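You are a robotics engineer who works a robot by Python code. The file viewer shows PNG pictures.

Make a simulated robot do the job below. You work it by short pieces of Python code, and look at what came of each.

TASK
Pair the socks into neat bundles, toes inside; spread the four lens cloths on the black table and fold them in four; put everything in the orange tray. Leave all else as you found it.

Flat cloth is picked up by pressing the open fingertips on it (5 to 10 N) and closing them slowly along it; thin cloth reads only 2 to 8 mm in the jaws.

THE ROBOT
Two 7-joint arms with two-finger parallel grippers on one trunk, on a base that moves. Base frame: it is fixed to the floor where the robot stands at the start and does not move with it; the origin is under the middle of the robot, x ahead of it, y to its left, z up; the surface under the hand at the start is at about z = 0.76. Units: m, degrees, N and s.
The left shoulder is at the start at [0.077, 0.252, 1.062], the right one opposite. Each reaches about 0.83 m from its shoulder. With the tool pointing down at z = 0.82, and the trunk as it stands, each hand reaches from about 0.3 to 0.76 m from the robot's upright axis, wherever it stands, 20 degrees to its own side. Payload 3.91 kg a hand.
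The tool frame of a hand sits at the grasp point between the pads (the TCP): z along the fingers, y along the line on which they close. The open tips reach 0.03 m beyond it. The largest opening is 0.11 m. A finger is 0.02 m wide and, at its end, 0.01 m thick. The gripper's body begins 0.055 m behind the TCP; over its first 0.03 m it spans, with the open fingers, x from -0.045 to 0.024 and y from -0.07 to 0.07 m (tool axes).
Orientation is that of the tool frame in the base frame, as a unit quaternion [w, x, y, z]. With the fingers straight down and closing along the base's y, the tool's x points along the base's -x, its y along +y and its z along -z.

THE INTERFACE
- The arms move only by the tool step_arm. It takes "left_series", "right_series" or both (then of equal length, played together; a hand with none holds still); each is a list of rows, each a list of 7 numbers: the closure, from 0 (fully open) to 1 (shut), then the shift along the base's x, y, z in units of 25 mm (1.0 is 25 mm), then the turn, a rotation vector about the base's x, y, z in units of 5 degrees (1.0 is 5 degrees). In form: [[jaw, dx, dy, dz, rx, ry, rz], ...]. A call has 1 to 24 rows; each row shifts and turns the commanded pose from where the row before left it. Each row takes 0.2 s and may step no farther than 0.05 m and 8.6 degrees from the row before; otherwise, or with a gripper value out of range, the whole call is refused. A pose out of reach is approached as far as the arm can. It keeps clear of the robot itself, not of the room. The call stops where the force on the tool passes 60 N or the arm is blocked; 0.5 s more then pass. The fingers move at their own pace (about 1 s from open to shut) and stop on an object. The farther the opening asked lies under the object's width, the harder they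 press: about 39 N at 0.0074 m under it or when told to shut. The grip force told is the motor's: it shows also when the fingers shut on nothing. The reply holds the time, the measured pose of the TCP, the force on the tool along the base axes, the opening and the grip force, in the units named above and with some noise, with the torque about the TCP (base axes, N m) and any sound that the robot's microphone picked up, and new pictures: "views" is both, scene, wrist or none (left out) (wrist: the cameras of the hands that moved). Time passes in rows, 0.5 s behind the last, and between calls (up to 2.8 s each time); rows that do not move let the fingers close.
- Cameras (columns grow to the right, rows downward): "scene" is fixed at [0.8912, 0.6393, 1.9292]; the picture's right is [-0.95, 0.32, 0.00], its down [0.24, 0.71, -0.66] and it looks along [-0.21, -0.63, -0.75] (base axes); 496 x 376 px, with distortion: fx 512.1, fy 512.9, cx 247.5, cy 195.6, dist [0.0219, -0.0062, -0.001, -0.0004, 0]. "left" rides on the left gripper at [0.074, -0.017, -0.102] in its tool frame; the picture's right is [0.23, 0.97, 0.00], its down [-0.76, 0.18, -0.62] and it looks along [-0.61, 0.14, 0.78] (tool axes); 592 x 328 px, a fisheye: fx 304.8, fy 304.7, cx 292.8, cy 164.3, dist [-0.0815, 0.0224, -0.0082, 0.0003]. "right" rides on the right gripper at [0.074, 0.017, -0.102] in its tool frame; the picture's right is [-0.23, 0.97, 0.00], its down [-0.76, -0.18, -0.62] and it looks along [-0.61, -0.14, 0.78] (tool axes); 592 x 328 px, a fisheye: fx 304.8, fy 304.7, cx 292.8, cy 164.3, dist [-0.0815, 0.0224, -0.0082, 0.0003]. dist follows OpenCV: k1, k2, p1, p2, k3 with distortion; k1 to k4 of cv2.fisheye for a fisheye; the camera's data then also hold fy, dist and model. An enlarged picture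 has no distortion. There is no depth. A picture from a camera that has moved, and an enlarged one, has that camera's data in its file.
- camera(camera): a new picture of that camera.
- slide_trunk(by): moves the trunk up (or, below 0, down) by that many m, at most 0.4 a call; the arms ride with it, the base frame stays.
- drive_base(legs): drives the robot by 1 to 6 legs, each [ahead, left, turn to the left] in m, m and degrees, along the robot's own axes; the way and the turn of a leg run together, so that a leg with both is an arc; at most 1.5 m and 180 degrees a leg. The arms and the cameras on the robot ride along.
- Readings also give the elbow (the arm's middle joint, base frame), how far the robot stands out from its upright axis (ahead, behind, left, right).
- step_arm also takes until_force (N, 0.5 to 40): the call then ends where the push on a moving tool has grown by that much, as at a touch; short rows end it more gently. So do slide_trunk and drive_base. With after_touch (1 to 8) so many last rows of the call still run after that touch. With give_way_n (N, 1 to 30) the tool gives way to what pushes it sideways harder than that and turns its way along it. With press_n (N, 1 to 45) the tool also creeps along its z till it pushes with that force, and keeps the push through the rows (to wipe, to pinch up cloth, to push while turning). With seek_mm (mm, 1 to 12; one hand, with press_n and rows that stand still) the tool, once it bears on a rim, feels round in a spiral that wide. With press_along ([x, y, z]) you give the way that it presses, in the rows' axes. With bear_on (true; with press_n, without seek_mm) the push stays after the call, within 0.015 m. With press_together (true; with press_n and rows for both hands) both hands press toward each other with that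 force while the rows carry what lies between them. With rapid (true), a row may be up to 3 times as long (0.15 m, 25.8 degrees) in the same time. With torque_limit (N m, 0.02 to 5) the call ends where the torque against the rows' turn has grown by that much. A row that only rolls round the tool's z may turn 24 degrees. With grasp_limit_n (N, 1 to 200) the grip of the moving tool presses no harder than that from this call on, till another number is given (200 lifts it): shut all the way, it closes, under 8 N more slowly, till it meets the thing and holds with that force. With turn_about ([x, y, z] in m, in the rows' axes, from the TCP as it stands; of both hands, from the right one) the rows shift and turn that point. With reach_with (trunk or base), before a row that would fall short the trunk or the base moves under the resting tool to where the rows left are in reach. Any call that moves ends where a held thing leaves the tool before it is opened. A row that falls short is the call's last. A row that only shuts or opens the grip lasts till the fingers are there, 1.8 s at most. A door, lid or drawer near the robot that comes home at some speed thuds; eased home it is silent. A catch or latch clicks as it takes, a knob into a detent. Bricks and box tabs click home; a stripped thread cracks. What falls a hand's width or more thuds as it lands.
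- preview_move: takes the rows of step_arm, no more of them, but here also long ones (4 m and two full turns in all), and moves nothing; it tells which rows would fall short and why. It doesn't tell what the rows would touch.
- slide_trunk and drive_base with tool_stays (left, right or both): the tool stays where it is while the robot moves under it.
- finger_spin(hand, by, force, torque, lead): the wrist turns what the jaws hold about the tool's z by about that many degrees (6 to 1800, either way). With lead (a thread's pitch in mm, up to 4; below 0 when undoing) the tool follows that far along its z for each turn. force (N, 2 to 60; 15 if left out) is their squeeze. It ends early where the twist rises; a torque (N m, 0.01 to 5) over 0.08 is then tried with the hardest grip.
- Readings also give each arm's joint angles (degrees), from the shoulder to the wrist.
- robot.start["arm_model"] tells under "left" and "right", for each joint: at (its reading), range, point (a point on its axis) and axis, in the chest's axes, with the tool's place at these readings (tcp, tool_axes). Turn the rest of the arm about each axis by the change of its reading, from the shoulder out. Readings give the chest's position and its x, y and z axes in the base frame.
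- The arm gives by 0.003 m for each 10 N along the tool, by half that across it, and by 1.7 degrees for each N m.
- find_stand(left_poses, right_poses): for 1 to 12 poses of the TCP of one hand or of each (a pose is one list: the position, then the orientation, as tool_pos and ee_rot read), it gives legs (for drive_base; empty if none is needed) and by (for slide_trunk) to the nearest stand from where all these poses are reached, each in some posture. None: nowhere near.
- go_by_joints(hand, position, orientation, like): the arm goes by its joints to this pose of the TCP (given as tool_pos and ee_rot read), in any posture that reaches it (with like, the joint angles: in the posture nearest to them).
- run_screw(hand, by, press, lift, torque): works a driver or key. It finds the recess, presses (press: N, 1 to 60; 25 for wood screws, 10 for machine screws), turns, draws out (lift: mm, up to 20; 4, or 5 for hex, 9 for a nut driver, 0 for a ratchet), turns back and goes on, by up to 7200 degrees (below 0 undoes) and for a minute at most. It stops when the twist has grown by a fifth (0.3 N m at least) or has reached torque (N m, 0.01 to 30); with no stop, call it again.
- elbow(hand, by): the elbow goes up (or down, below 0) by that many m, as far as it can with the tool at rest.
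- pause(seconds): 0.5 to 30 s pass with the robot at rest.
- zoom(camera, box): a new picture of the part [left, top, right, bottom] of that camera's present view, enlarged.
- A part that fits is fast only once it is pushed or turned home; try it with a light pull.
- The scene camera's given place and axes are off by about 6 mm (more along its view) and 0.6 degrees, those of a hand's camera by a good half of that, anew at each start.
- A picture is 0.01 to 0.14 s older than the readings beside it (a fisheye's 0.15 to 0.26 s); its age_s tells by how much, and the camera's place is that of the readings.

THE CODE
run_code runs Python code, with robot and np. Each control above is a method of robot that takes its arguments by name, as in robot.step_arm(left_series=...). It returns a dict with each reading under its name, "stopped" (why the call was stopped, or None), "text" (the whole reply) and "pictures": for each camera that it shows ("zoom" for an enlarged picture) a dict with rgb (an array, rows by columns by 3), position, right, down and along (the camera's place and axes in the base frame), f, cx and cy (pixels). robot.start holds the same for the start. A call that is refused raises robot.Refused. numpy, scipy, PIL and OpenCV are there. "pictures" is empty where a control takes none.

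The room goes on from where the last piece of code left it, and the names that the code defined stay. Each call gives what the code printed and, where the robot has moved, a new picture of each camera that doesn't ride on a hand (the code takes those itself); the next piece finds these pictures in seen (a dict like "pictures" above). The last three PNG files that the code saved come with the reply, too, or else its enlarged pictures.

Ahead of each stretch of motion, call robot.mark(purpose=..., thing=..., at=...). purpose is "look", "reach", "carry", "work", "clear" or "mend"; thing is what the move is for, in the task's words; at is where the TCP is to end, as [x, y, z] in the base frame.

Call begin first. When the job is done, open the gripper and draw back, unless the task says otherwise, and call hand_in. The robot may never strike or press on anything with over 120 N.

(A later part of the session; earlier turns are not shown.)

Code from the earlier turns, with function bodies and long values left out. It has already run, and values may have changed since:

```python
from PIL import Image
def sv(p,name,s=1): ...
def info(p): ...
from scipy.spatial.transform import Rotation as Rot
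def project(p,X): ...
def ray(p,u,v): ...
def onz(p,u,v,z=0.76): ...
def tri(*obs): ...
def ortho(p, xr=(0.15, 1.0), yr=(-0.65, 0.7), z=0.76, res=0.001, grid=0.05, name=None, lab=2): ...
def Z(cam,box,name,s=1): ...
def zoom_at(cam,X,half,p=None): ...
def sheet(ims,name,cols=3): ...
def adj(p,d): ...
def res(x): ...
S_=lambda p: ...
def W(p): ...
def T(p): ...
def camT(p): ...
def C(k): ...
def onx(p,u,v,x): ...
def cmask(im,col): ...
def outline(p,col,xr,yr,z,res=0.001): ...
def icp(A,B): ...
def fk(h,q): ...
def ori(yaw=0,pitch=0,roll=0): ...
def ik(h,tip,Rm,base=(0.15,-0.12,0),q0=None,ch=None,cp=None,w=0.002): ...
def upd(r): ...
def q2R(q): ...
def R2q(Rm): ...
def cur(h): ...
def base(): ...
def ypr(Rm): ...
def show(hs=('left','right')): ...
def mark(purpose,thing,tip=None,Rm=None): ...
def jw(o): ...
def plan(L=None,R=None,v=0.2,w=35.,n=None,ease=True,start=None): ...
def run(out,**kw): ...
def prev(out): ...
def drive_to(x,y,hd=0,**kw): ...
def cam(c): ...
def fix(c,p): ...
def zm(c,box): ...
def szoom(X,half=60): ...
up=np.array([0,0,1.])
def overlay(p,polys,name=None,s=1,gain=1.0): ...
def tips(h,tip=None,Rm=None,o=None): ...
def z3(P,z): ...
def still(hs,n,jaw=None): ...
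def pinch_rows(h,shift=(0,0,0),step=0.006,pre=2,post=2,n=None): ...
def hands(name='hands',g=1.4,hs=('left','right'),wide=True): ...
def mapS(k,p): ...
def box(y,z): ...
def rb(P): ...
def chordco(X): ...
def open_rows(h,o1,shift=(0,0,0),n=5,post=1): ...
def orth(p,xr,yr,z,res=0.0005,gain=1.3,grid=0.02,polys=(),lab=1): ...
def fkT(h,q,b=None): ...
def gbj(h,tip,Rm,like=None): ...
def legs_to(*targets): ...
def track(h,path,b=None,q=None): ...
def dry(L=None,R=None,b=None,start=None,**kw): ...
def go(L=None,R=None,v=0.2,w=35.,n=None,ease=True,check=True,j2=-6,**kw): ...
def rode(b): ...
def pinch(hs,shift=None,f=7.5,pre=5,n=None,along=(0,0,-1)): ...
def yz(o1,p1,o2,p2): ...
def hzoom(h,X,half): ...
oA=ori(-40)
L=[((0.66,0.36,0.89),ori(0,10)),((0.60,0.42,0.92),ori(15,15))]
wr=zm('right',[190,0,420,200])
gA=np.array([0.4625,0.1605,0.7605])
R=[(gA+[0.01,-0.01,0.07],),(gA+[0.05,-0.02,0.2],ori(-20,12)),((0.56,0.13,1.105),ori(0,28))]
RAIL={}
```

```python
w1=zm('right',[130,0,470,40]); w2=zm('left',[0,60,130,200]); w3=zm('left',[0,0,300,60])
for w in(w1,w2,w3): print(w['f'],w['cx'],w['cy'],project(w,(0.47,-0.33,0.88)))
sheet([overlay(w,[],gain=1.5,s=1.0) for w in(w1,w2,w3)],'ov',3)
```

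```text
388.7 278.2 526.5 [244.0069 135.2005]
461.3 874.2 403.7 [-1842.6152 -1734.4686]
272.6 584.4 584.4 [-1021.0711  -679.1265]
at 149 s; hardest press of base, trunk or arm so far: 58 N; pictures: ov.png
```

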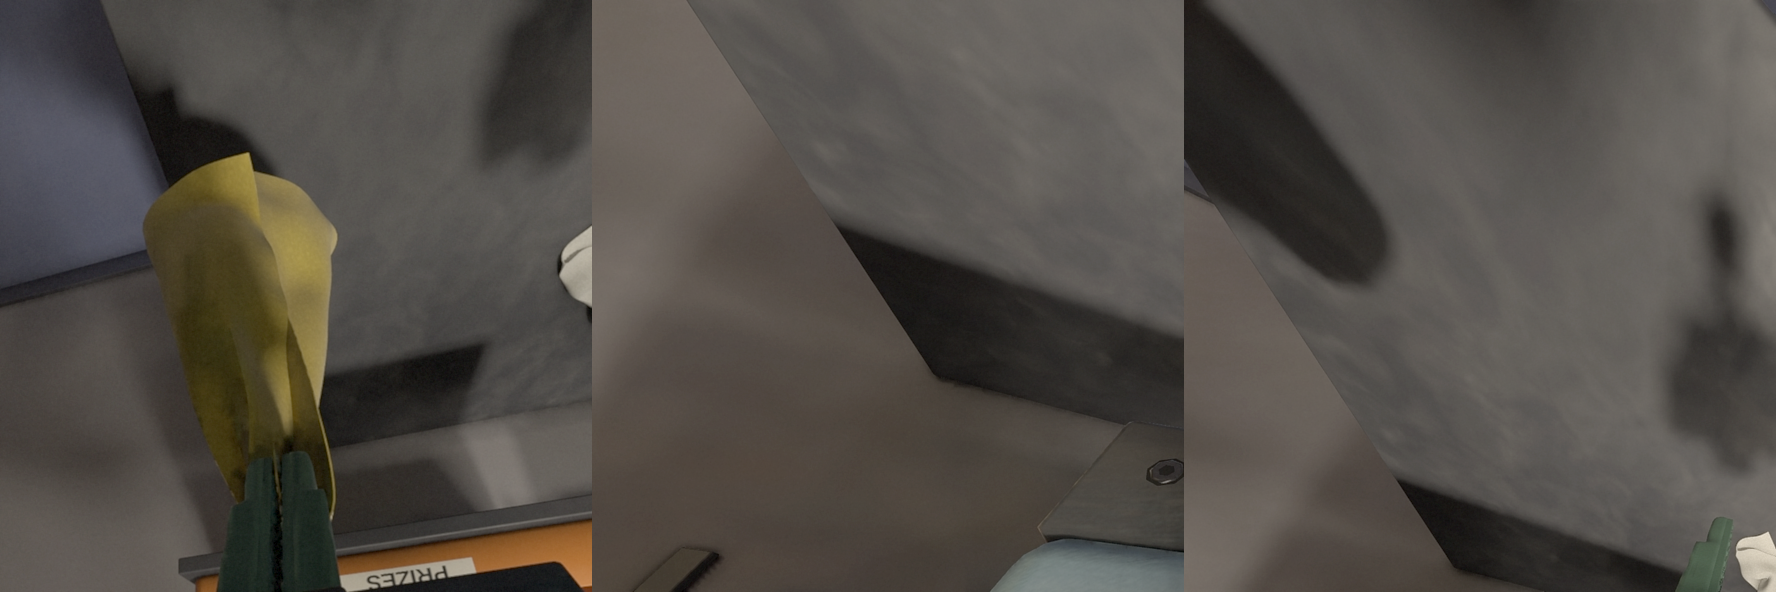

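```python
ps=szoom((0.56,0.13,0.93),70); ps2=adj(ps,np.r_[cur('right')[0]-np.array([0.56,0.1297,1.1032]),0,0,0])
Cn,e=tri((w1,249,153),(ps2,311,189)); print(Cn,e,np.linalg.norm(Cn-cur('right')[0]))
print('other lobe',tri((w1,337,238),(ps2,200,274)))
def oriv(z,y):
    z=np.asarray(z,float);z=z/np.linalg.norm(z);y=np.asarray(y,float);y=y-z*(y@z);y/=np.linalg.norm(y);return np.c_[np.cross(y,z),y,z]
oH=oriv((0.0,-0.94,-0.34),(-1,0,0)); print(oH)
dry(L=[((0.50,-0.12,0.90),ori(60,0,0)),(Cn+[0,0.09,0.03],oH),(Cn+[0,-0.015,0.008],oH)]);
```

```text
[ 0.4466 -0.3253  0.95  ] [0.0041, 0.0041] 0.15811852794637565
other lobe (array([ 0.5206, -0.2806,  0.9049]), [0.0054, 0.0054])
[[ 0.     -1.      0.    ]
 [-0.3401  0.     -0.9404]
 [ 0.9404  0.     -0.3401]]
left rows 23 err 0.0001 min [110, 24, -95, 104, -96, 24, -87] max [138, 43, -76, 123, -70, 90, -1] end [113, 24, -85, 115, -96, 24, -1] elb [0.41 0.17 1.01] wr [ 0.45 -0.13  1.03]
at 149 s; hardest press of base, trunk or arm so far: 58 N; pictures: 305_zoom.png
```

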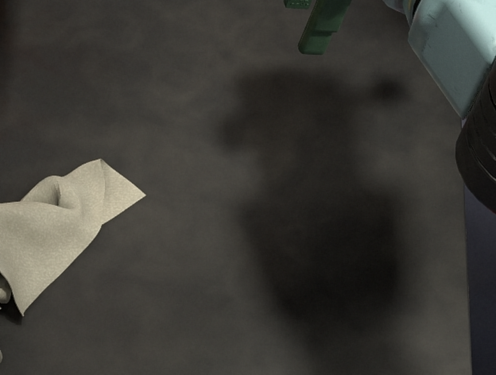

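```python
mark('reach','yellow lens cloth',Cn+[0,-0.02,0.007],oH)
L=[((0.47,-0.16,0.93),oriv((0,-0.55,-0.83),(-0.85,0.45,0)),0.032),(Cn+[-0.004,0.045,0.022],oH)]
dry(L=L); go(L=L,v=0.18,w=40); show()
wl=zm('left',[170,0,400,200]); w1=zm('right',[200,0,420,30]); ps=szoom(Cn,45)
sheet([overlay(w,[(Cn,'red')]+[(t,'white') for t in tips('left')],gain=1.5,s=1.1) for w in(wl,w1,ps)],'ov',3)
```

```text
left rows 18 err 0.0001 min [113, 35, -95, 113, -92, 26, -87] max [138, 40, -82, 121, -75, 89, -10] end [113, 35, -83, 121, -85, 26, -10] elb [0.39 0.23 1.02] wr [ 0.44 -0.07  1.05]
t 152.1 stopped None base [ 0.026 -0.19   0.164]
  left tip [ 0.4428 -0.2806  0.9726] ypr [ 90.2 -69.9   0.3] F [1.9 1.9 1.1] open 0.0324 grip 0.0 q [114, 35, -83, 122, -86, 26, -9] elb [0.39 0.23 1.02]
  right tip [ 0.4853 -0.3361  1.1028] ypr [-0.2 27.7  0.3] F [-0.2 -0.5 -0.3] open 0.0024 grip 24.5 q [150, 38, -75, 119, 97, -103, 81] elb [ 0.35 -0.63  1.2 ]
  > left joints allow a turn about the tool's z of: [160.0, -330.0]
  > hardest press of base, trunk or arm so far: 58 N
  > stops so far: 1
at 152 s; hardest press of base, trunk or arm so far: 58 N; pictures: scene, ov.png
```

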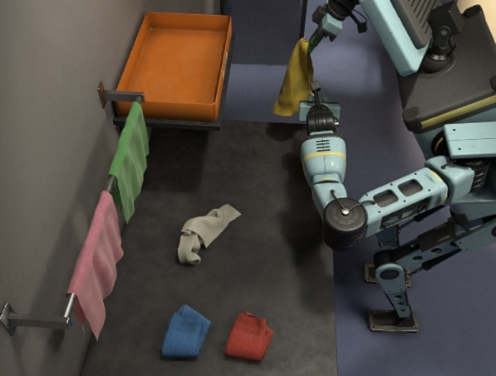

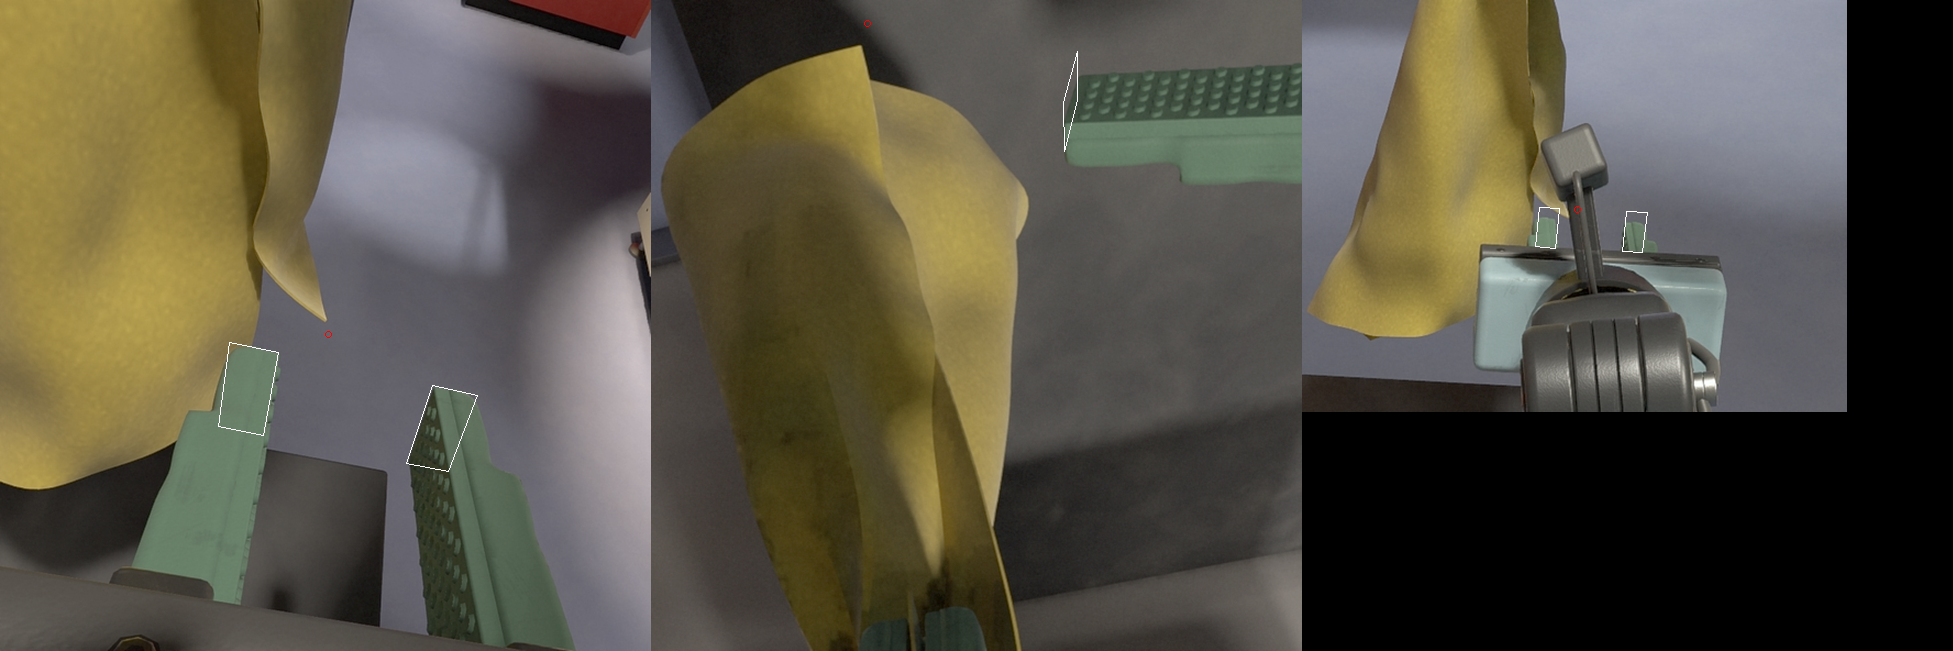

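```python
Cn,e=tri((wl,326/1.1,321/1.1),(w1,210/1.1,46/1.1)); print(Cn,e)
for a in[(256,238),(268,170),(290,290)]:
    best=min(((tri((wl,a[0]/1.1,a[1]/1.1),(w1,u/1.1,v/1.1)),u,v) for u,v in[(213,60),(218,80),(222,100),(226,130),(230,170),(240,200),(255,230),(265,260),(274,300)]),key=lambda t:t[0][1][0]); print(a,best)
for a in[(312,250),(304,222),(320,160)]:
    best=min(((tri((wl,a[0]/1.1,a[1]/1.1),(w1,u/1.1,v/1.1)),u,v) for u,v in[(190,48),(170,52),(150,57),(130,63),(110,72),(80,90),(50,112),(20,145)]),key=lambda t:t[0][1][0]); print(a,best)
```

```text
[ 0.4485 -0.3273  0.9531] [0.0008, 0.0008]
(256, 238) ((array([ 0.4683, -0.3292,  0.9713]), [0.0012, 0.0012]), 230, 170)
(268, 170) ((array([ 0.4687, -0.325 ,  0.9939]), [0.0007, 0.0007]), 255, 230)
(290, 290) ((array([ 0.4583, -0.3276,  0.9595]), [0.0007, 0.0007]), 222, 100)
(312, 250) ((array([ 0.4537, -0.3635,  0.9449]), [0.0009, 0.0009]), 80, 90)
(304, 222) ((array([ 0.4567, -0.3733,  0.9461]), [0.0019, 0.0019]), 50, 112)
(320, 160) ((array([ 0.4549, -0.3803,  0.9625]), [0.0024, 0.0024]), 20, 145)
at 152 s; hardest press of base, trunk or arm so far: 58 N; pictures: none, as the robot has not moved
```

```python
oG=oriv((0.04,-0.94,-0.34),(-0.84,0,0.54)); g=np.array([0.450,-0.349,0.9535])
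L=[(g-oG[:,2]*0.04,oG,0.027),(g,oG)]
go(L=L,v=0.06,w=40); show(['left'])
wl=zm('left',[220,40,380,170]); w1=zm('right',[200,0,420,30])
sheet([overlay(w,[],gain=1.5,s=1.2) for w in(wl,w1)],'ov',2)
```

```text
t 154.5 stopped None base [ 0.026 -0.19   0.164]
  left tip [ 0.4499 -0.3485  0.9529] ypr [152.6 -54.2  54.6] F [1.8 1.9 1.5] open 0.0273 grip 0.1 q [112, 23, -84, 116, -107, 25, 40] elb [0.42 0.16 1.  ]
  > left joints allow a turn about the tool's z of: [280.0, -160.0]
  > hardest press of base, trunk or arm so far: 58 N
  > stops so far: 1
at 155 s; hardest press of base, trunk or arm so far: 58 N; pictures: scene, ov.png
```

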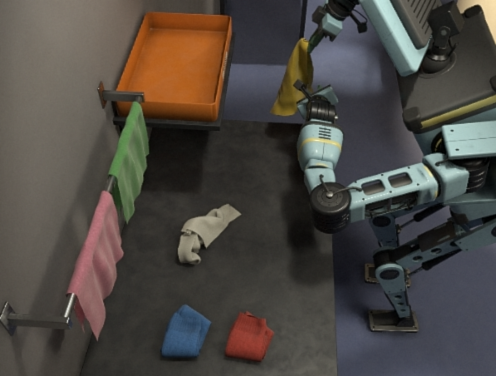

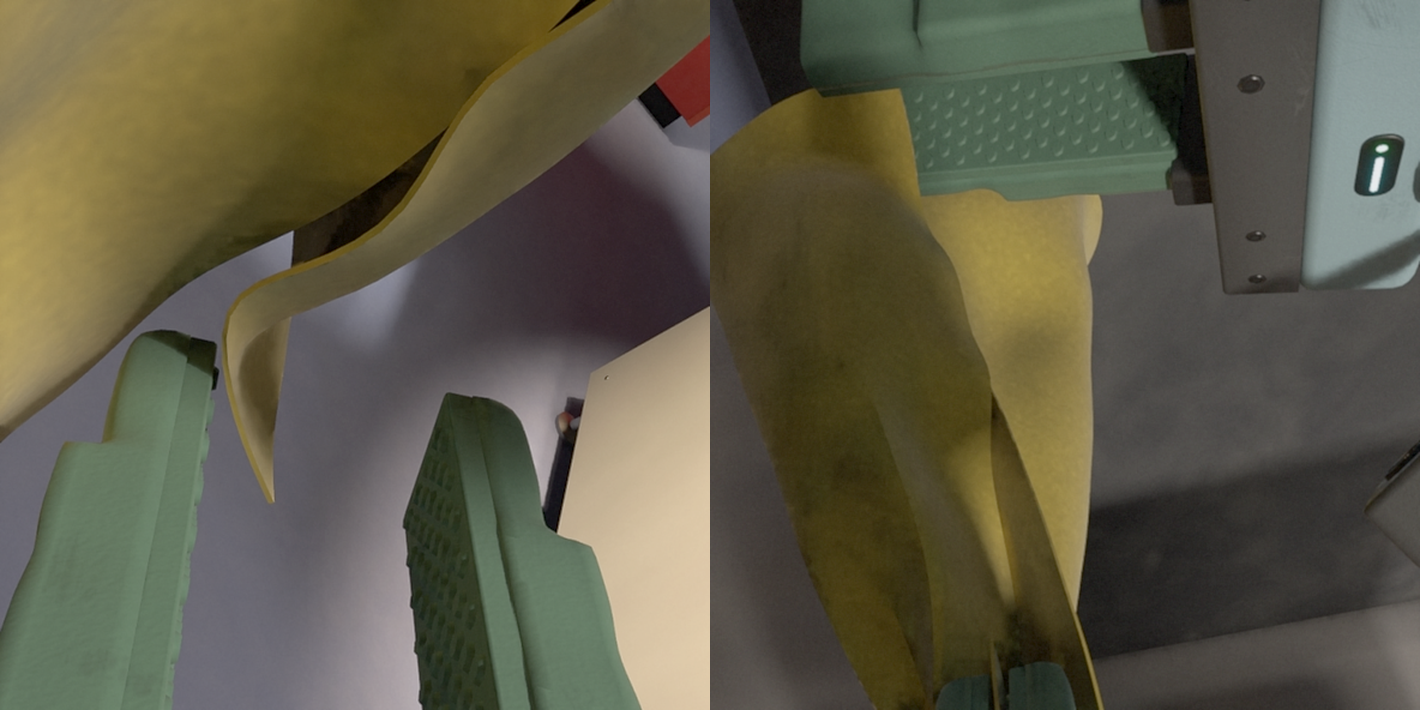

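```python
print('pink LL',tri((RAIL['r_pink'],319,147),(RAIL['s_pink'],253,365)))
print('pink top L',tri((RAIL['r_pink'],431,360),(RAIL['s_pink'],200,255)))
print('green LL',tri((RAIL['r_green'],463,145),(RAIL['s_green'],240,363)))
print('pink LR',onx(RAIL['r_pink'],31,208,0.878),'back',onx(RAIL['r_pink'],34,229,0.897))
def shut(hs,n=3): return run({h:np.array([[1,0,0,0,0,0,0]]*n,float) for h in hs})
shut(['left'],2); show(['left'])
def oX(tilt,side=0):  # closing along x', camera on the right; tilt>0: fingers point forward; side>0: fingers point to +y
    return Rot.from_euler('y',-tilt,degrees=True).as_matrix()@Rot.from_euler('x',side,degrees=True).as_matrix()@ori(90)
mark('work','yellow lens cloth',(0.56,-0.15,1.03),oX(25))
L=[((0.49,-0.25,0.99),oX(8,-45)),((0.56,-0.155,1.035),oX(25,-10))]
R=[((0.52,-0.345,1.08),ori(45,20,10)),((0.56,-0.345,1.035),oX(25,0))]
dry(L=L,R=R)
```

```text
pink LL (array([0.8806, 0.5271, 1.0044]), [0.0074, 0.0074])
pink top L (array([0.8846, 0.5195, 1.1684]), [0.0077, 0.0077])
green LL (array([0.8817, 0.2567, 1.0108]), [0.0041, 0.0041])
pink LR [0.878  0.2982 1.0196] back [0.897  0.3014 1.0318]
t 156.1 stopped None base [ 0.026 -0.19   0.164]
  left tip [ 0.4501 -0.3484  0.9529] ypr [152.6 -54.2  54.6] F [1.8 2.1 1.5] open 0.0016 grip 39.4 q [112, 23, -84, 116, -107, 25, 40] elb [0.42 0.16 1.  ]
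  > left joints allow a turn about the tool's z of: [280.0, -160.0]
  > hardest press of base, trunk or arm so far: 58 N
  > stops so far: 1
left rows 18 err 0.0001 min [111, 23, -93, 104, -106, 25, -12] max [150, 30, -85, 115, -81, 77, 38] end [150, 25, -93, 104, -86, 77, -12] elb [0.38 0.18 1.21] wr [ 0.47 -0.12  1.23]
right rows 18 err 0.0002 min [135, 38, -77, 102, 85, -103, -18] max [150, 45, -68, 118, 110, -95, 81] end [137, 38, -77, 111, 85, -99, -18] elb [ 0.37 -0.62  1.14] wr [ 0.47 -0.34  1.23]
at 156 s; hardest press of base, trunk or arm so far: 58 N; pictures: scene
```

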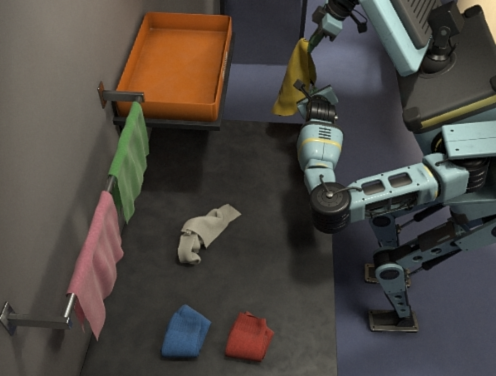

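```python
L=[((0.49,-0.265,0.99),oX(8,-45)),((0.56,-0.165,1.06),oX(25,-10))]
R=[((0.52,-0.345,1.085),ori(45,20,10)),((0.56,-0.345,1.06),oX(25,0))]
go(L=L,R=R,v=0.15,w=40); show()
sv(szoom((0.56,-0.26,0.93),70),'z1',2)
w1=zm('right',[100,0,500,150]); wl=zm('left',[60,0,500,150])
sheet([overlay(w,[],gain=1.5,s=1.2) for w in(wl,w1)],'ov',2)
```

```text
t 160.1 stopped None base [ 0.026 -0.19   0.164]
  left tip [ 0.5596 -0.1649  1.0608] ypr [ 85.7  -9.4 -25.4] F [1.2 0.3 1.9] open 0.0016 grip 38.8 q [152, 24, -92, 101, -83, 79, -13] elb [0.38 0.17 1.22]
  right tip [ 0.5601 -0.3449  1.0599] ypr [ 90.1  -0.2 -25.1] F [-0.4  0.4 -0.3] open 0.0024 grip 24.9 q [139, 37, -75, 109, 87, -102, -20] elb [ 0.38 -0.62  1.15]
  > left joints allow a turn about the tool's z of: [160.0, -190.0]
  > right joints allow a turn about the tool's z of: [190.0, -150.0]
  > hardest press of base, trunk or arm so far: 58 N
  > stops so far: 1
at 162 s; hardest press of base, trunk or arm so far: 58 N; pictures: scene, z1.png, ov.png
```

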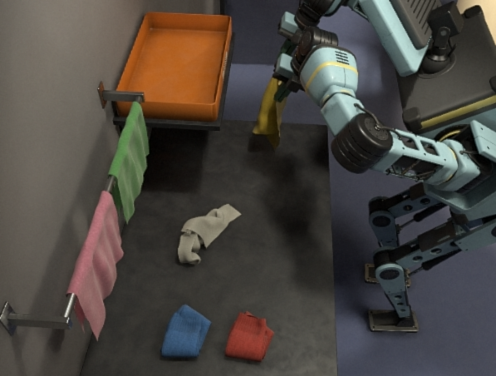

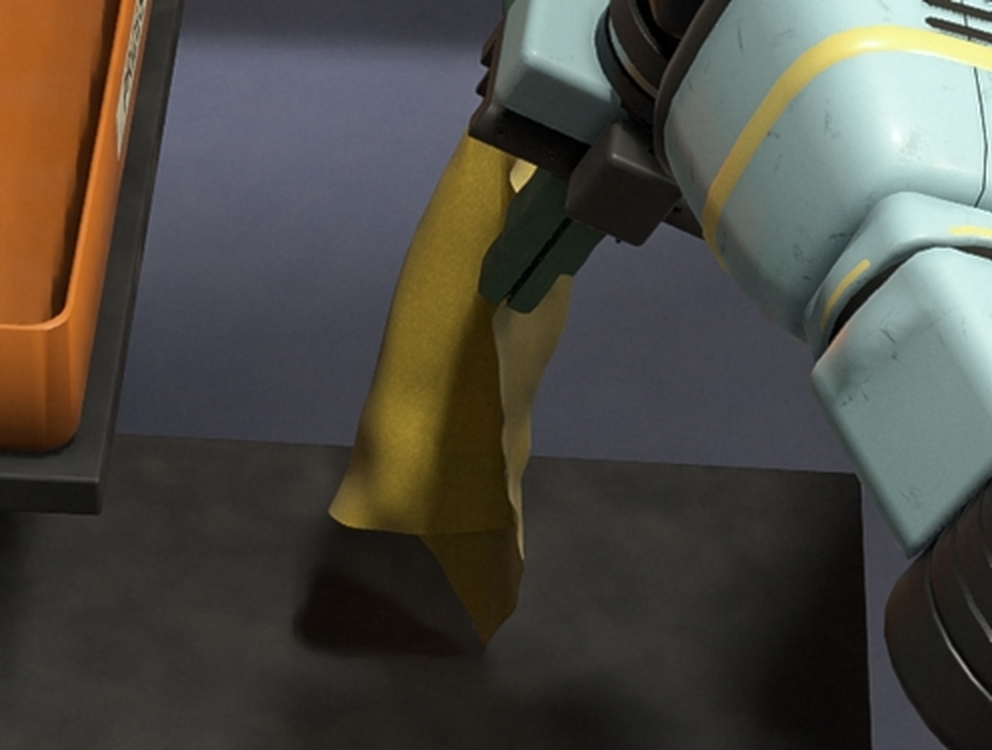

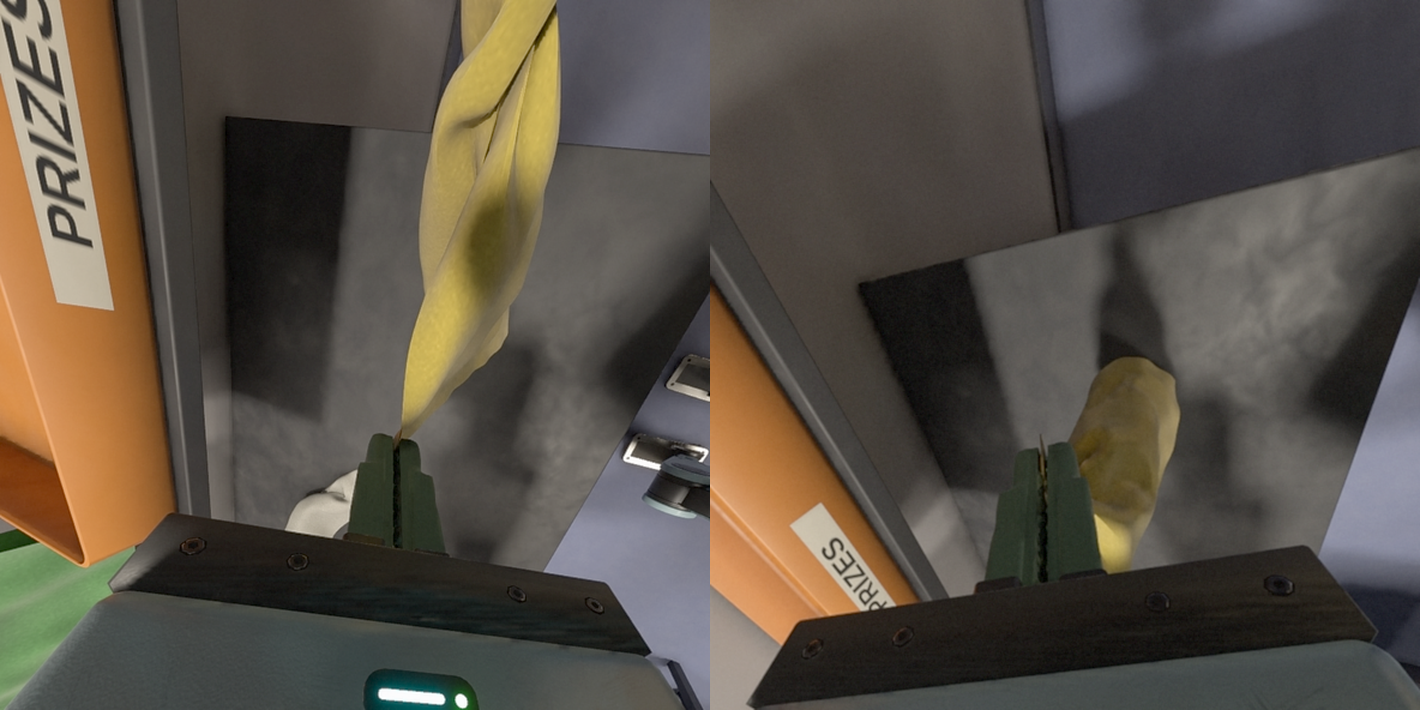

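```python
wl=zm('left',[200,0,520,20]); wl2=zm('left',[290,0,430,20]); w1=zm('right',[250,30,450,200])
sheet([overlay(w,[(cur('right')[0],'red')],gain=1.3,s=1.2) for w in(wl,wl2,w1)],'ov',3)
sv(szoom((0.56,-0.28,1.03),45),'z1',2)
```

```text
at 162 s; hardest press of base, trunk or arm so far: 58 N; pictures: z1.png
```

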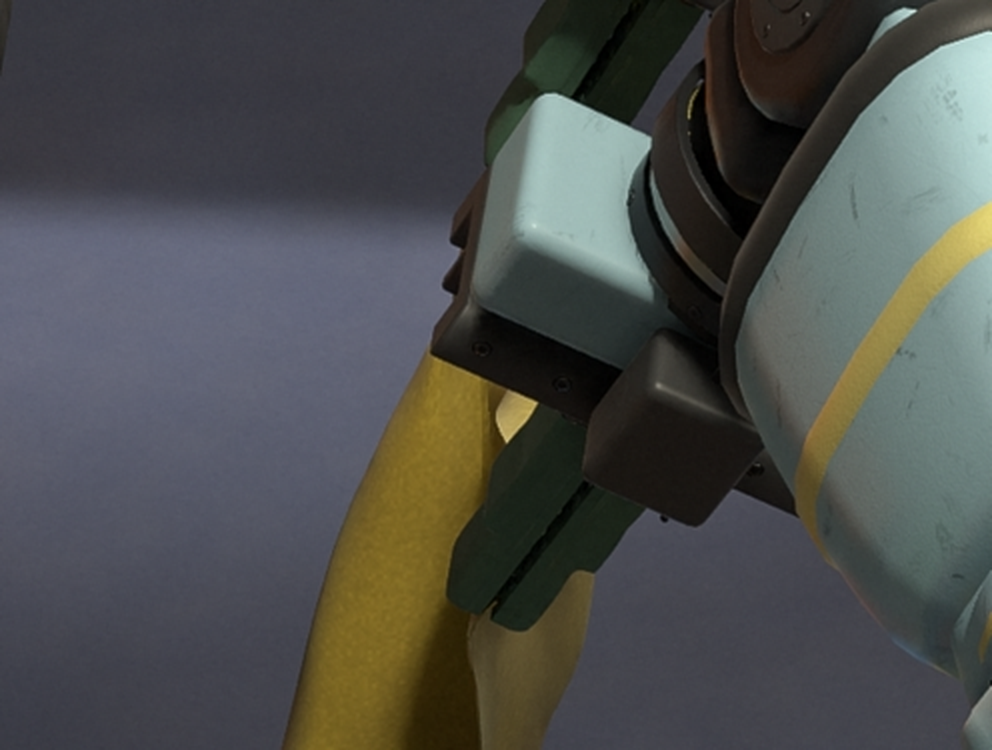

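View /workdir/runs/start0/ov.png

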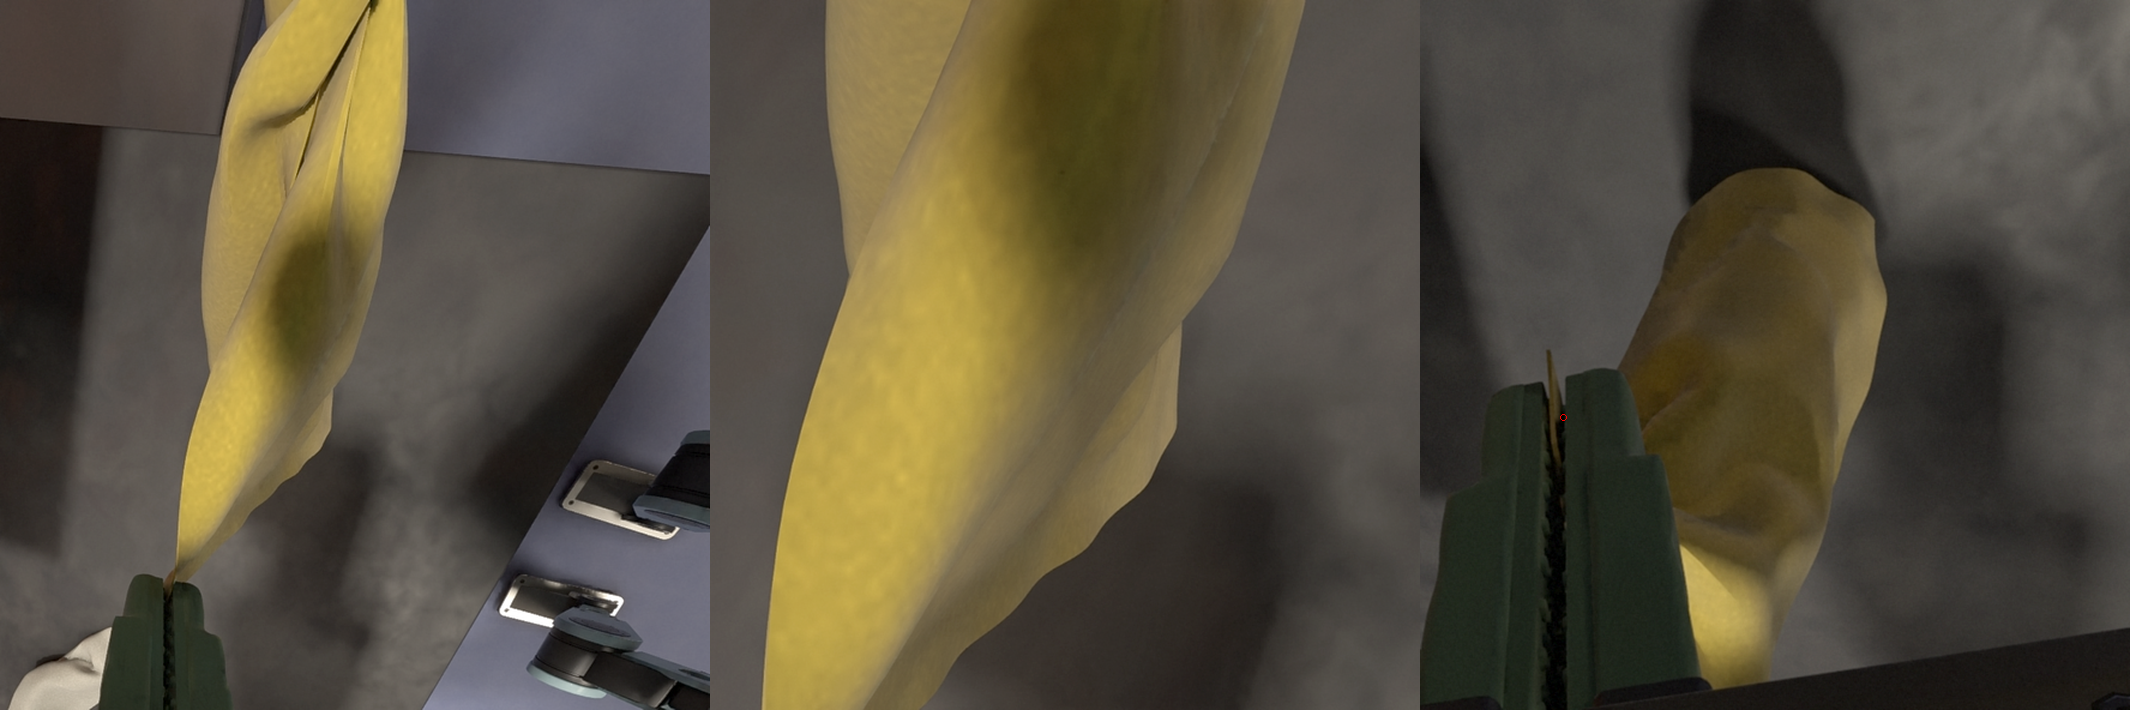

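```python
wl=zm('left',[130,0,591,10]); wl2=zm('left',[330,0,591,10]); print(project(wl,cur('right')[0]),project(wl2,cur('right')[0]))
sheet([overlay(w,[(cur('right')[0],'red')],gain=1.3,s=1.6) for w in(wl,wl2)],'ov',2)
```

```text
[264.9715 -90.8403] [ 125.9356 -129.7684]
at 162 s; hardest press of base, trunk or arm so far: 58 N; pictures: ov.png
```

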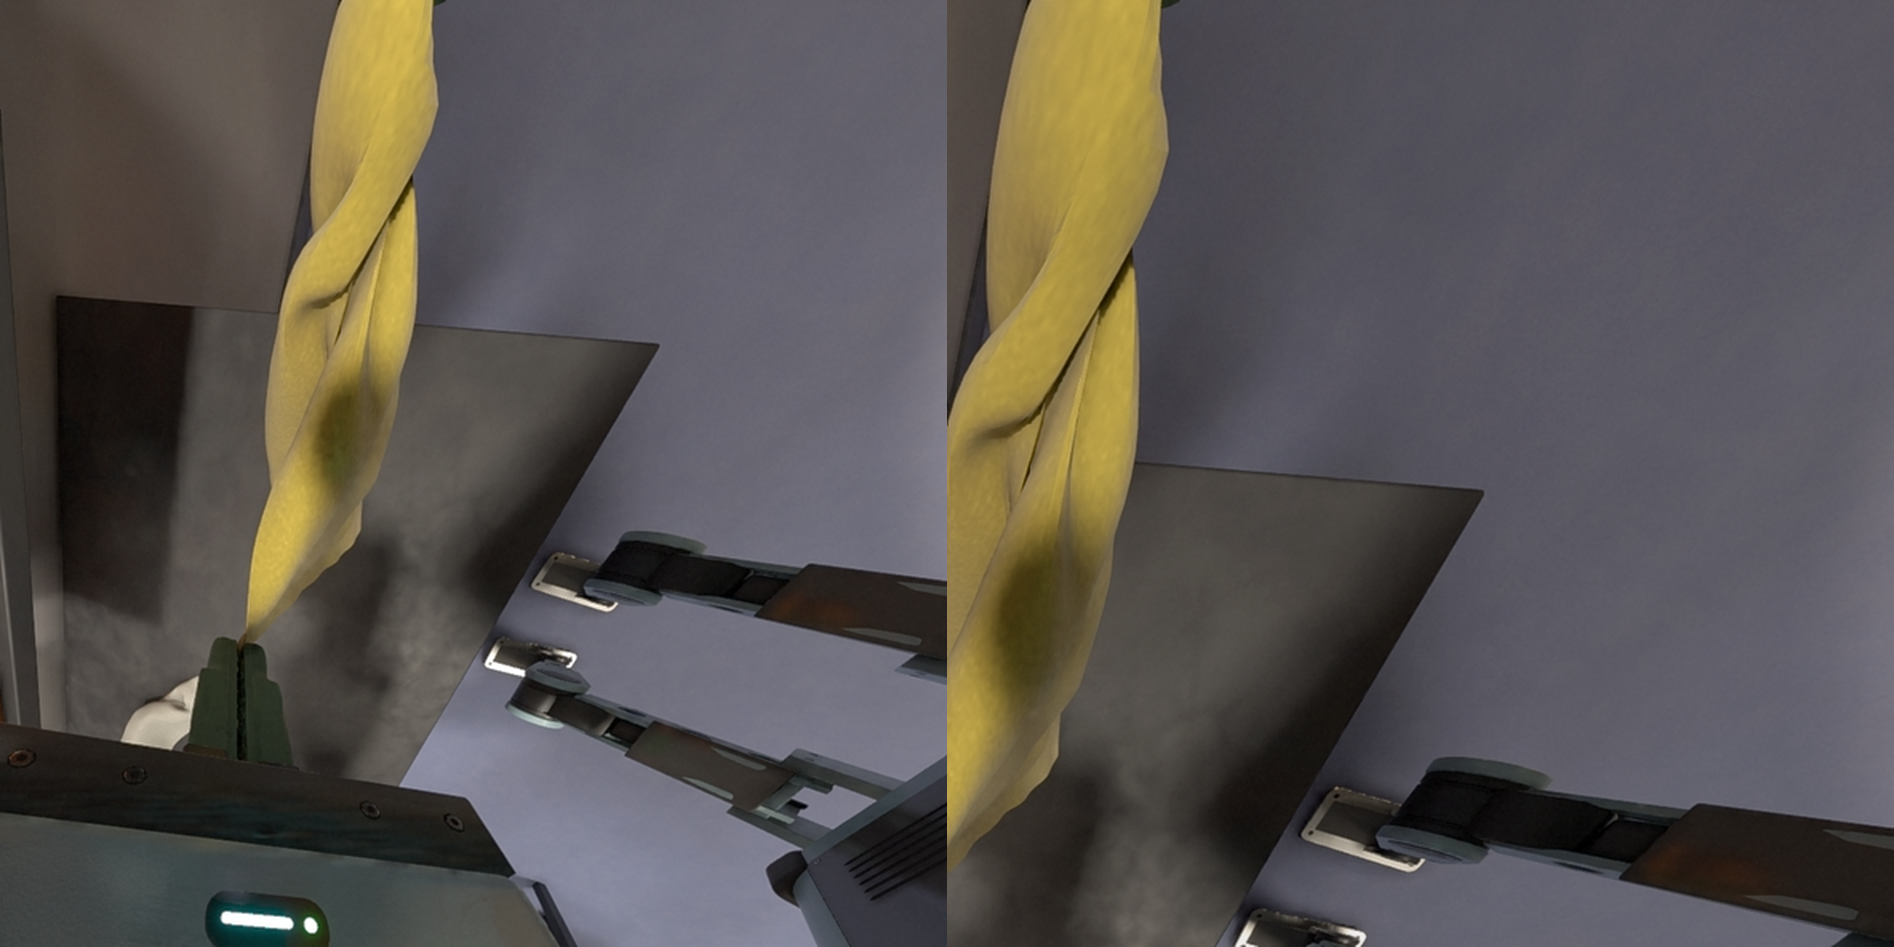

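```python
mark('mend','yellow lens cloth',(0.52,-0.33,0.96),oX(0,70))
go(R=[(None,None,0.032)],n=2,ease=False)
L=[((0.545,-0.175,1.10),oX(25,-5)),((0.52,-0.19,1.145),oX(25,0))]
R=[((0.55,-0.39,1.05),oX(18,20)),((0.52,-0.345,0.975),oX(0,65))]
dry(L=L,R=R); go(L=L,R=R,v=0.15,w=40); show()
ps=szoom((0.52,-0.2,0.97),70); w1=zm('right',[170,0,430,200]); wl=zm('left',[170,0,430,150])
sheet([overlay(w,[],gain=1.4,s=s_) for w,s_ in((wl,1.1),(w1,1.1),(ps,1.5))],'ov',3)
```

```text
left rows 12 err 0.0002 min [152, 12, -92, 89, -84, 79, -13] max [163, 23, -89, 101, -75, 94, -12] end [163, 12, -89, 89, -75, 94, -12] elb [0.35 0.1  1.28] wr [ 0.43 -0.19  1.34]
right rows 12 err 0.0001 min [98, 37, -75, 107, 87, -101, -57] max [139, 62, -58, 109, 133, -60, -20] end [98, 62, -58, 107, 133, -60, -57] elb [ 0.28 -0.72  1.  ] wr [ 0.52 -0.54  1.07]
t 166.5 stopped None base [ 0.026 -0.19   0.164]
  left tip [ 0.5204 -0.1908  1.1452] ypr [ 90.    0.3 -24.9] F [0.9 0.  1.9] open 0.0016 grip 39.0 q [149, 10, -71, 89, -88, 110, -10] elb [0.4  0.09 1.22]
  right tip [ 0.5198 -0.3449  0.9755] ypr [90.2 65.1 -0.3] F [-0.2 -0.4  0.3] open 0.0324 grip 0.0 q [98, 62, -58, 108, 133, -60, -56] elb [ 0.28 -0.72  1.  ]
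  > left joints allow a turn about the tool's z of: [160.0, -90.0]
  > right joints allow a turn about the tool's z of: [250.0, -130.0]
  > hardest press of base, trunk or arm so far: 58 N
  > stops so far: 1
at 169 s; hardest press of base, trunk or arm so far: 58 N; pictures: scene
```

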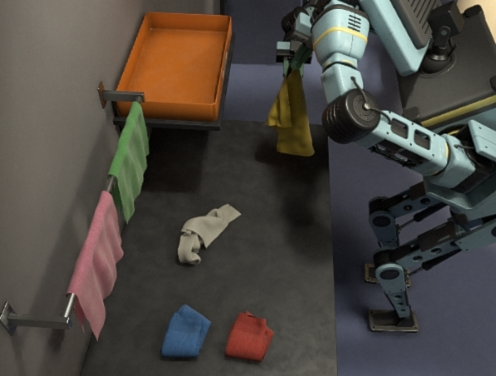

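View /workdir/runs/start0/ov.png

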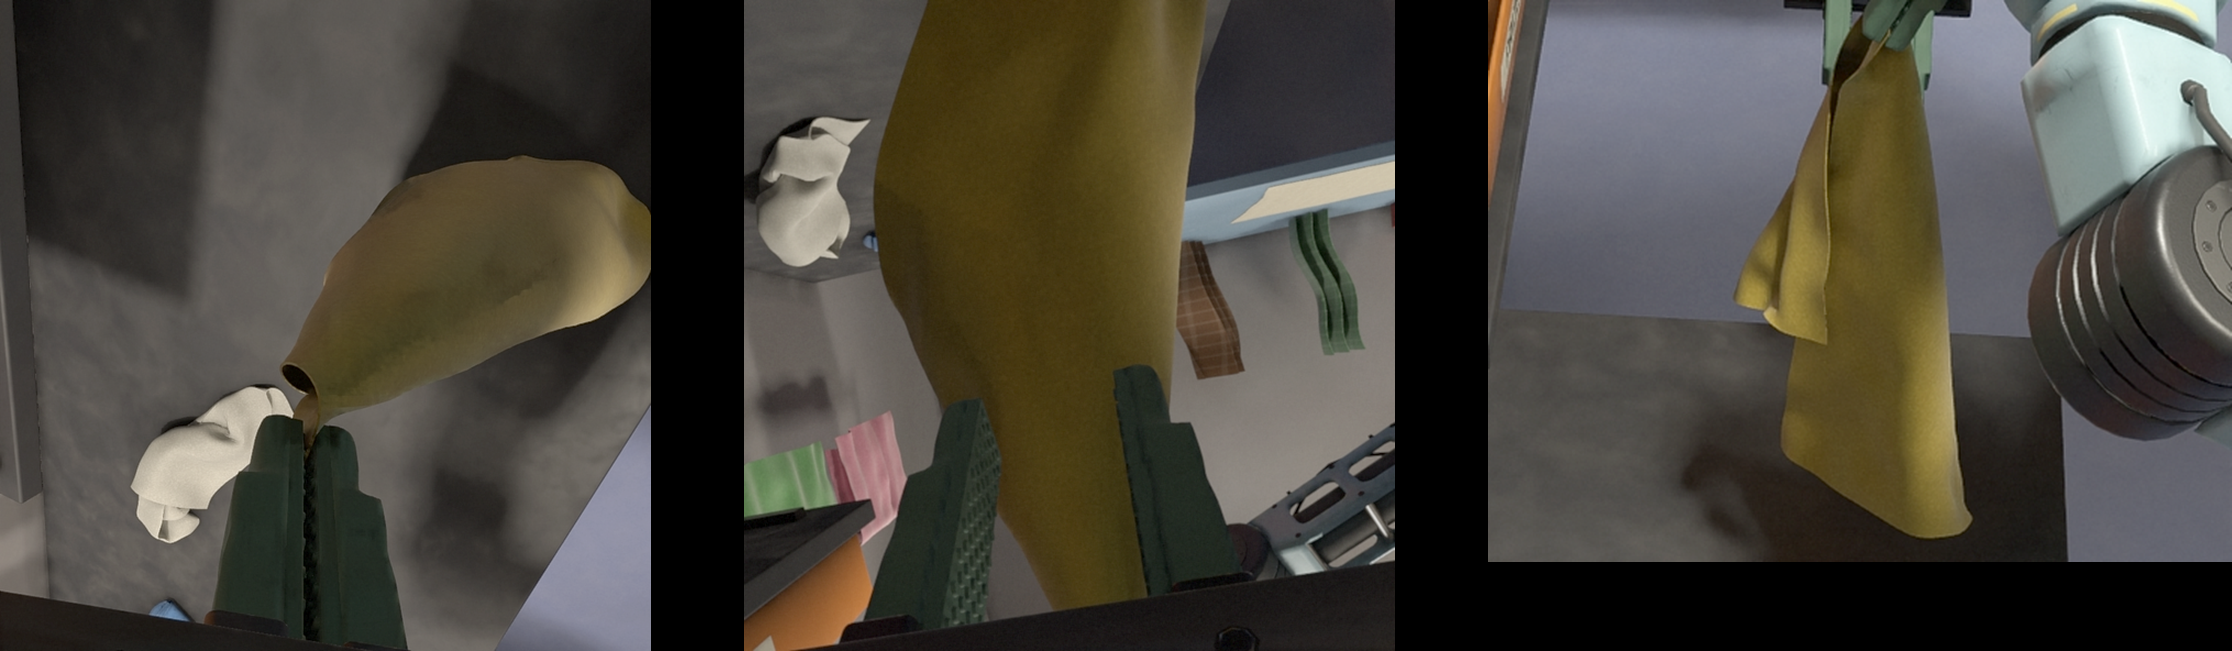

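```python
_sheet=sheet
def sheet(ims,name,cols=3):
    _sheet(ims,name,cols); I=Image.open(name+'.png')
    if I.width>1950: I.resize((1950,int(I.height*1950/I.width)),Image.LANCZOS).save(name+'.png')
L=[((0.57,-0.17,1.14),ori(55,30,-15)),((0.615,-0.15,1.135),ori(20,68))]
R=[((0.49,-0.31,0.965),ori(55,65)),((0.49,-0.24,0.955),ori(25,65))]
dry(L=L,R=R); go(L=L,R=R,v=0.15,w=40); show()
ps=szoom((0.60,-0.16,0.97),70); w1=zm('right',[170,0,430,200]); wl=zm('left',[120,0,480,60])
sheet([overlay(w,[],gain=1.4,s=s_) for w,s_ in((wl,1),(w1,1),(ps,1.3))],'ov',3)
```

```text
left rows 15 err 0.0002 min [149, 5, -98, 80, -123, 103, -76] max [156, 9, -71, 101, -89, 113, -10] end [156, 9, -98, 101, -123, 103, -76] elb [0.38 0.09 1.24] wr [ 0.42 -0.22  1.22]
right rows 15 err 0.0319 min [97, 33, -72, 107, 23, -91, -57] max [104, 73, -58, 142, 133, -31, 70] end [102, 33, -72, 142, 23, -91, 70] elb [ 0.38 -0.6   0.97] wr [ 0.33 -0.31  1.06]
Traceback (most recent call last):
  File "code79", line 8, in <module>
    dry(L=L,R=R); go(L=L,R=R,v=0.15,w=40); show()
                  ~~^^^^^^^^^^^^^^^^^^^^^
  File "code39", line 27, in go
    if t.strip()!='every row is in reach': raise RuntimeError('preview: '+t)
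                                           ^^^^^^^^^^^^^^^^^^^^^^^^^^^^^^^^^
RuntimeError: preview: right hand would fall short: row 9, 10, 11, 12, 13, 14 (row 9: joint 4 at its end (1 is at the shoulder); short by 0.012 m and 5.0 degrees; the last pose is in reach with the trunk moved by 0.1 m; with reach_with the robot looks for a place from which the rows are in reach)
at 171 s; hardest press of base, trunk or arm so far: 58 N; pictures: scene
```

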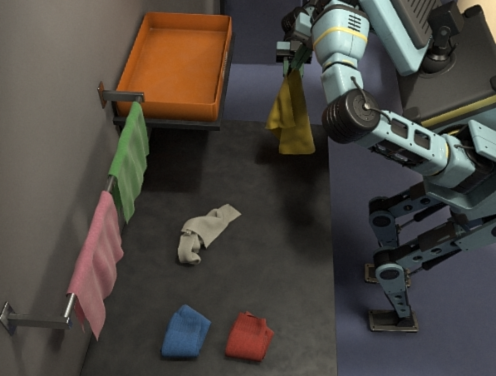

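```python
L=[((0.57,-0.17,1.14),ori(58,30,-15)),((0.61,-0.15,1.135),ori(28,68))]
dry(L=L); go(L=L,v=0.15,w=42); show()
ps=szoom((0.60,-0.16,0.97),70); w1=zm('right',[80,0,340,200]); wl=zm('left',[120,0,480,60])
sheet([overlay(w,[],gain=1.4,s=s_) for w,s_ in((wl,1),(w1,1),(ps,1.3))],'ov',3)
```

```text
left rows 15 err 0.0001 min [149, 3, -100, 79, -120, 108, -72] max [157, 9, -71, 95, -89, 114, -10] end [157, 4, -100, 95, -120, 108, -72] elb [0.38 0.06 1.25] wr [ 0.43 -0.25  1.22]
t 173.7 stopped None base [ 0.026 -0.19   0.164]
  left tip [ 0.6101 -0.1496  1.1343] ypr [28.6 68.3 -0.5] F [ 1.8 -0.9  5.2] open 0.0016 grip 39.3 q [161, 4, -103, 96, -116, 105, -70] elb [0.37 0.05 1.26]
  right tip [ 0.5201 -0.3451  0.9752] ypr [90.1 65.1 -0.2] F [-0.4 -0.3  0.1] open 0.0324 grip 0.0 q [99, 62, -58, 108, 133, -60, -56] elb [ 0.28 -0.72  1.  ]
  > left joints allow a turn about the tool's z of: [100.0, -250.0]
  > hardest press of base, trunk or arm so far: 58 N
  > stops so far: 1
at 176 s; hardest press of base, trunk or arm so far: 58 N; pictures: scene, ov.png
```

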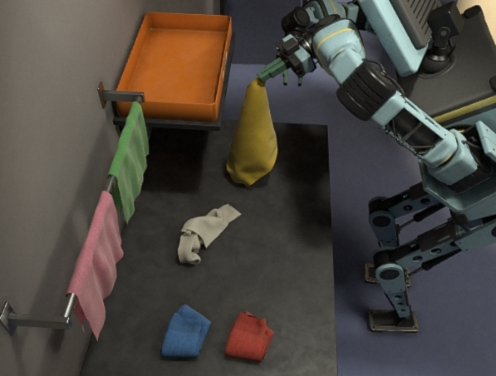

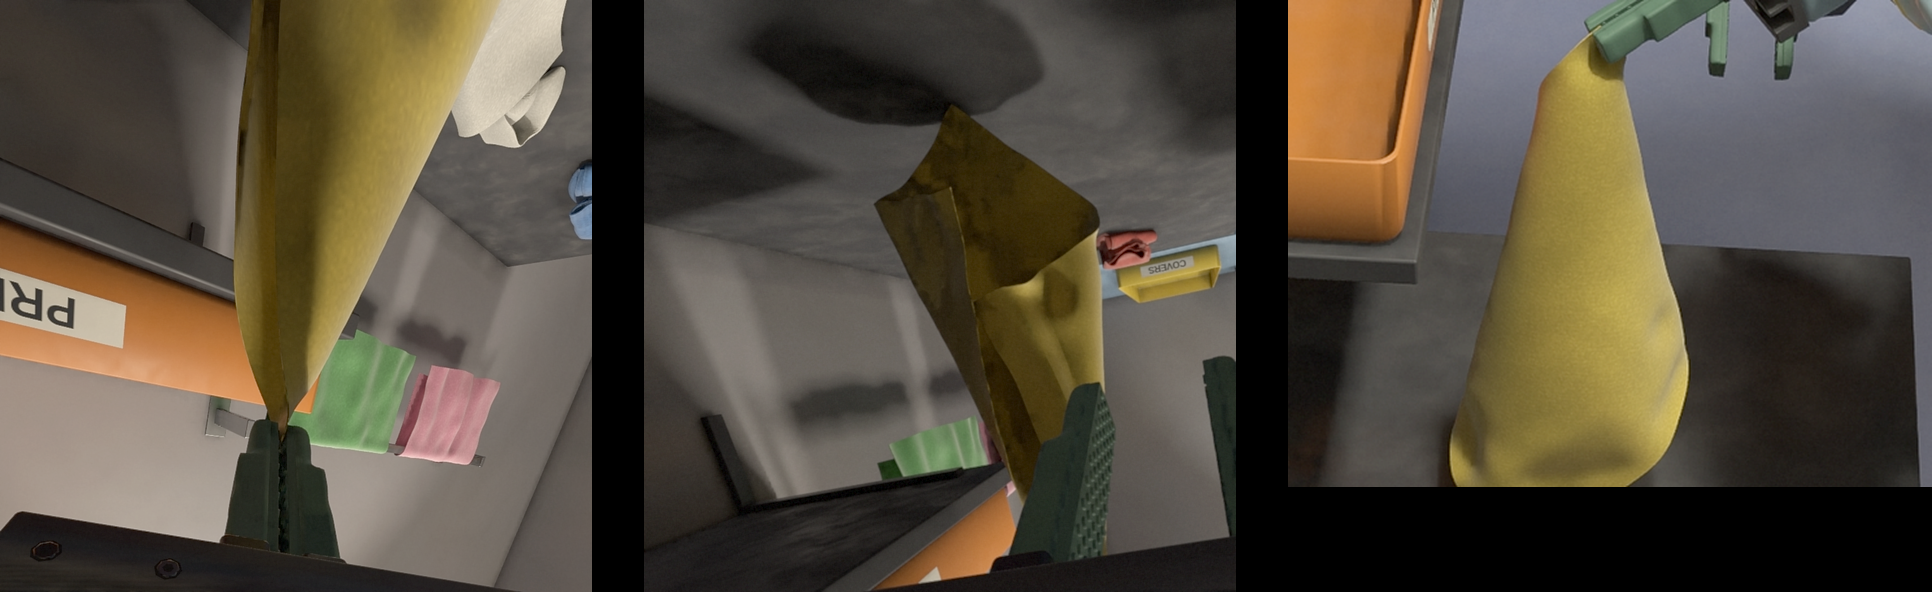

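```python
wl=zm('left',[20,0,570,10]); w1=zm('right',[150,0,300,150])
o=w1['position']; 
w0=zm('right',[80,0,340,200]); rA=np.array([w0['position']+ray(w0,976-644,303)*t for t in np.linspace(0.15,0.45,7)]); print(rA)
sheet([overlay(wl,[(rA,'red')]+[(a,'cyan') for a in rA],gain=1.4,s=1.5),overlay(w1,[],gain=1.8,s=1.5)],'ov',2)
```

```text
[[ 0.5637 -0.361   0.9396]
 [ 0.5838 -0.3158  0.9321]
 [ 0.6039 -0.2707  0.9246]
 [ 0.624  -0.2255  0.9171]
 [ 0.6441 -0.1804  0.9096]
 [ 0.6642 -0.1352  0.902 ]
 [ 0.6843 -0.09    0.8945]]
at 179 s; hardest press of base, trunk or arm so far: 58 N; pictures: ov.png
```

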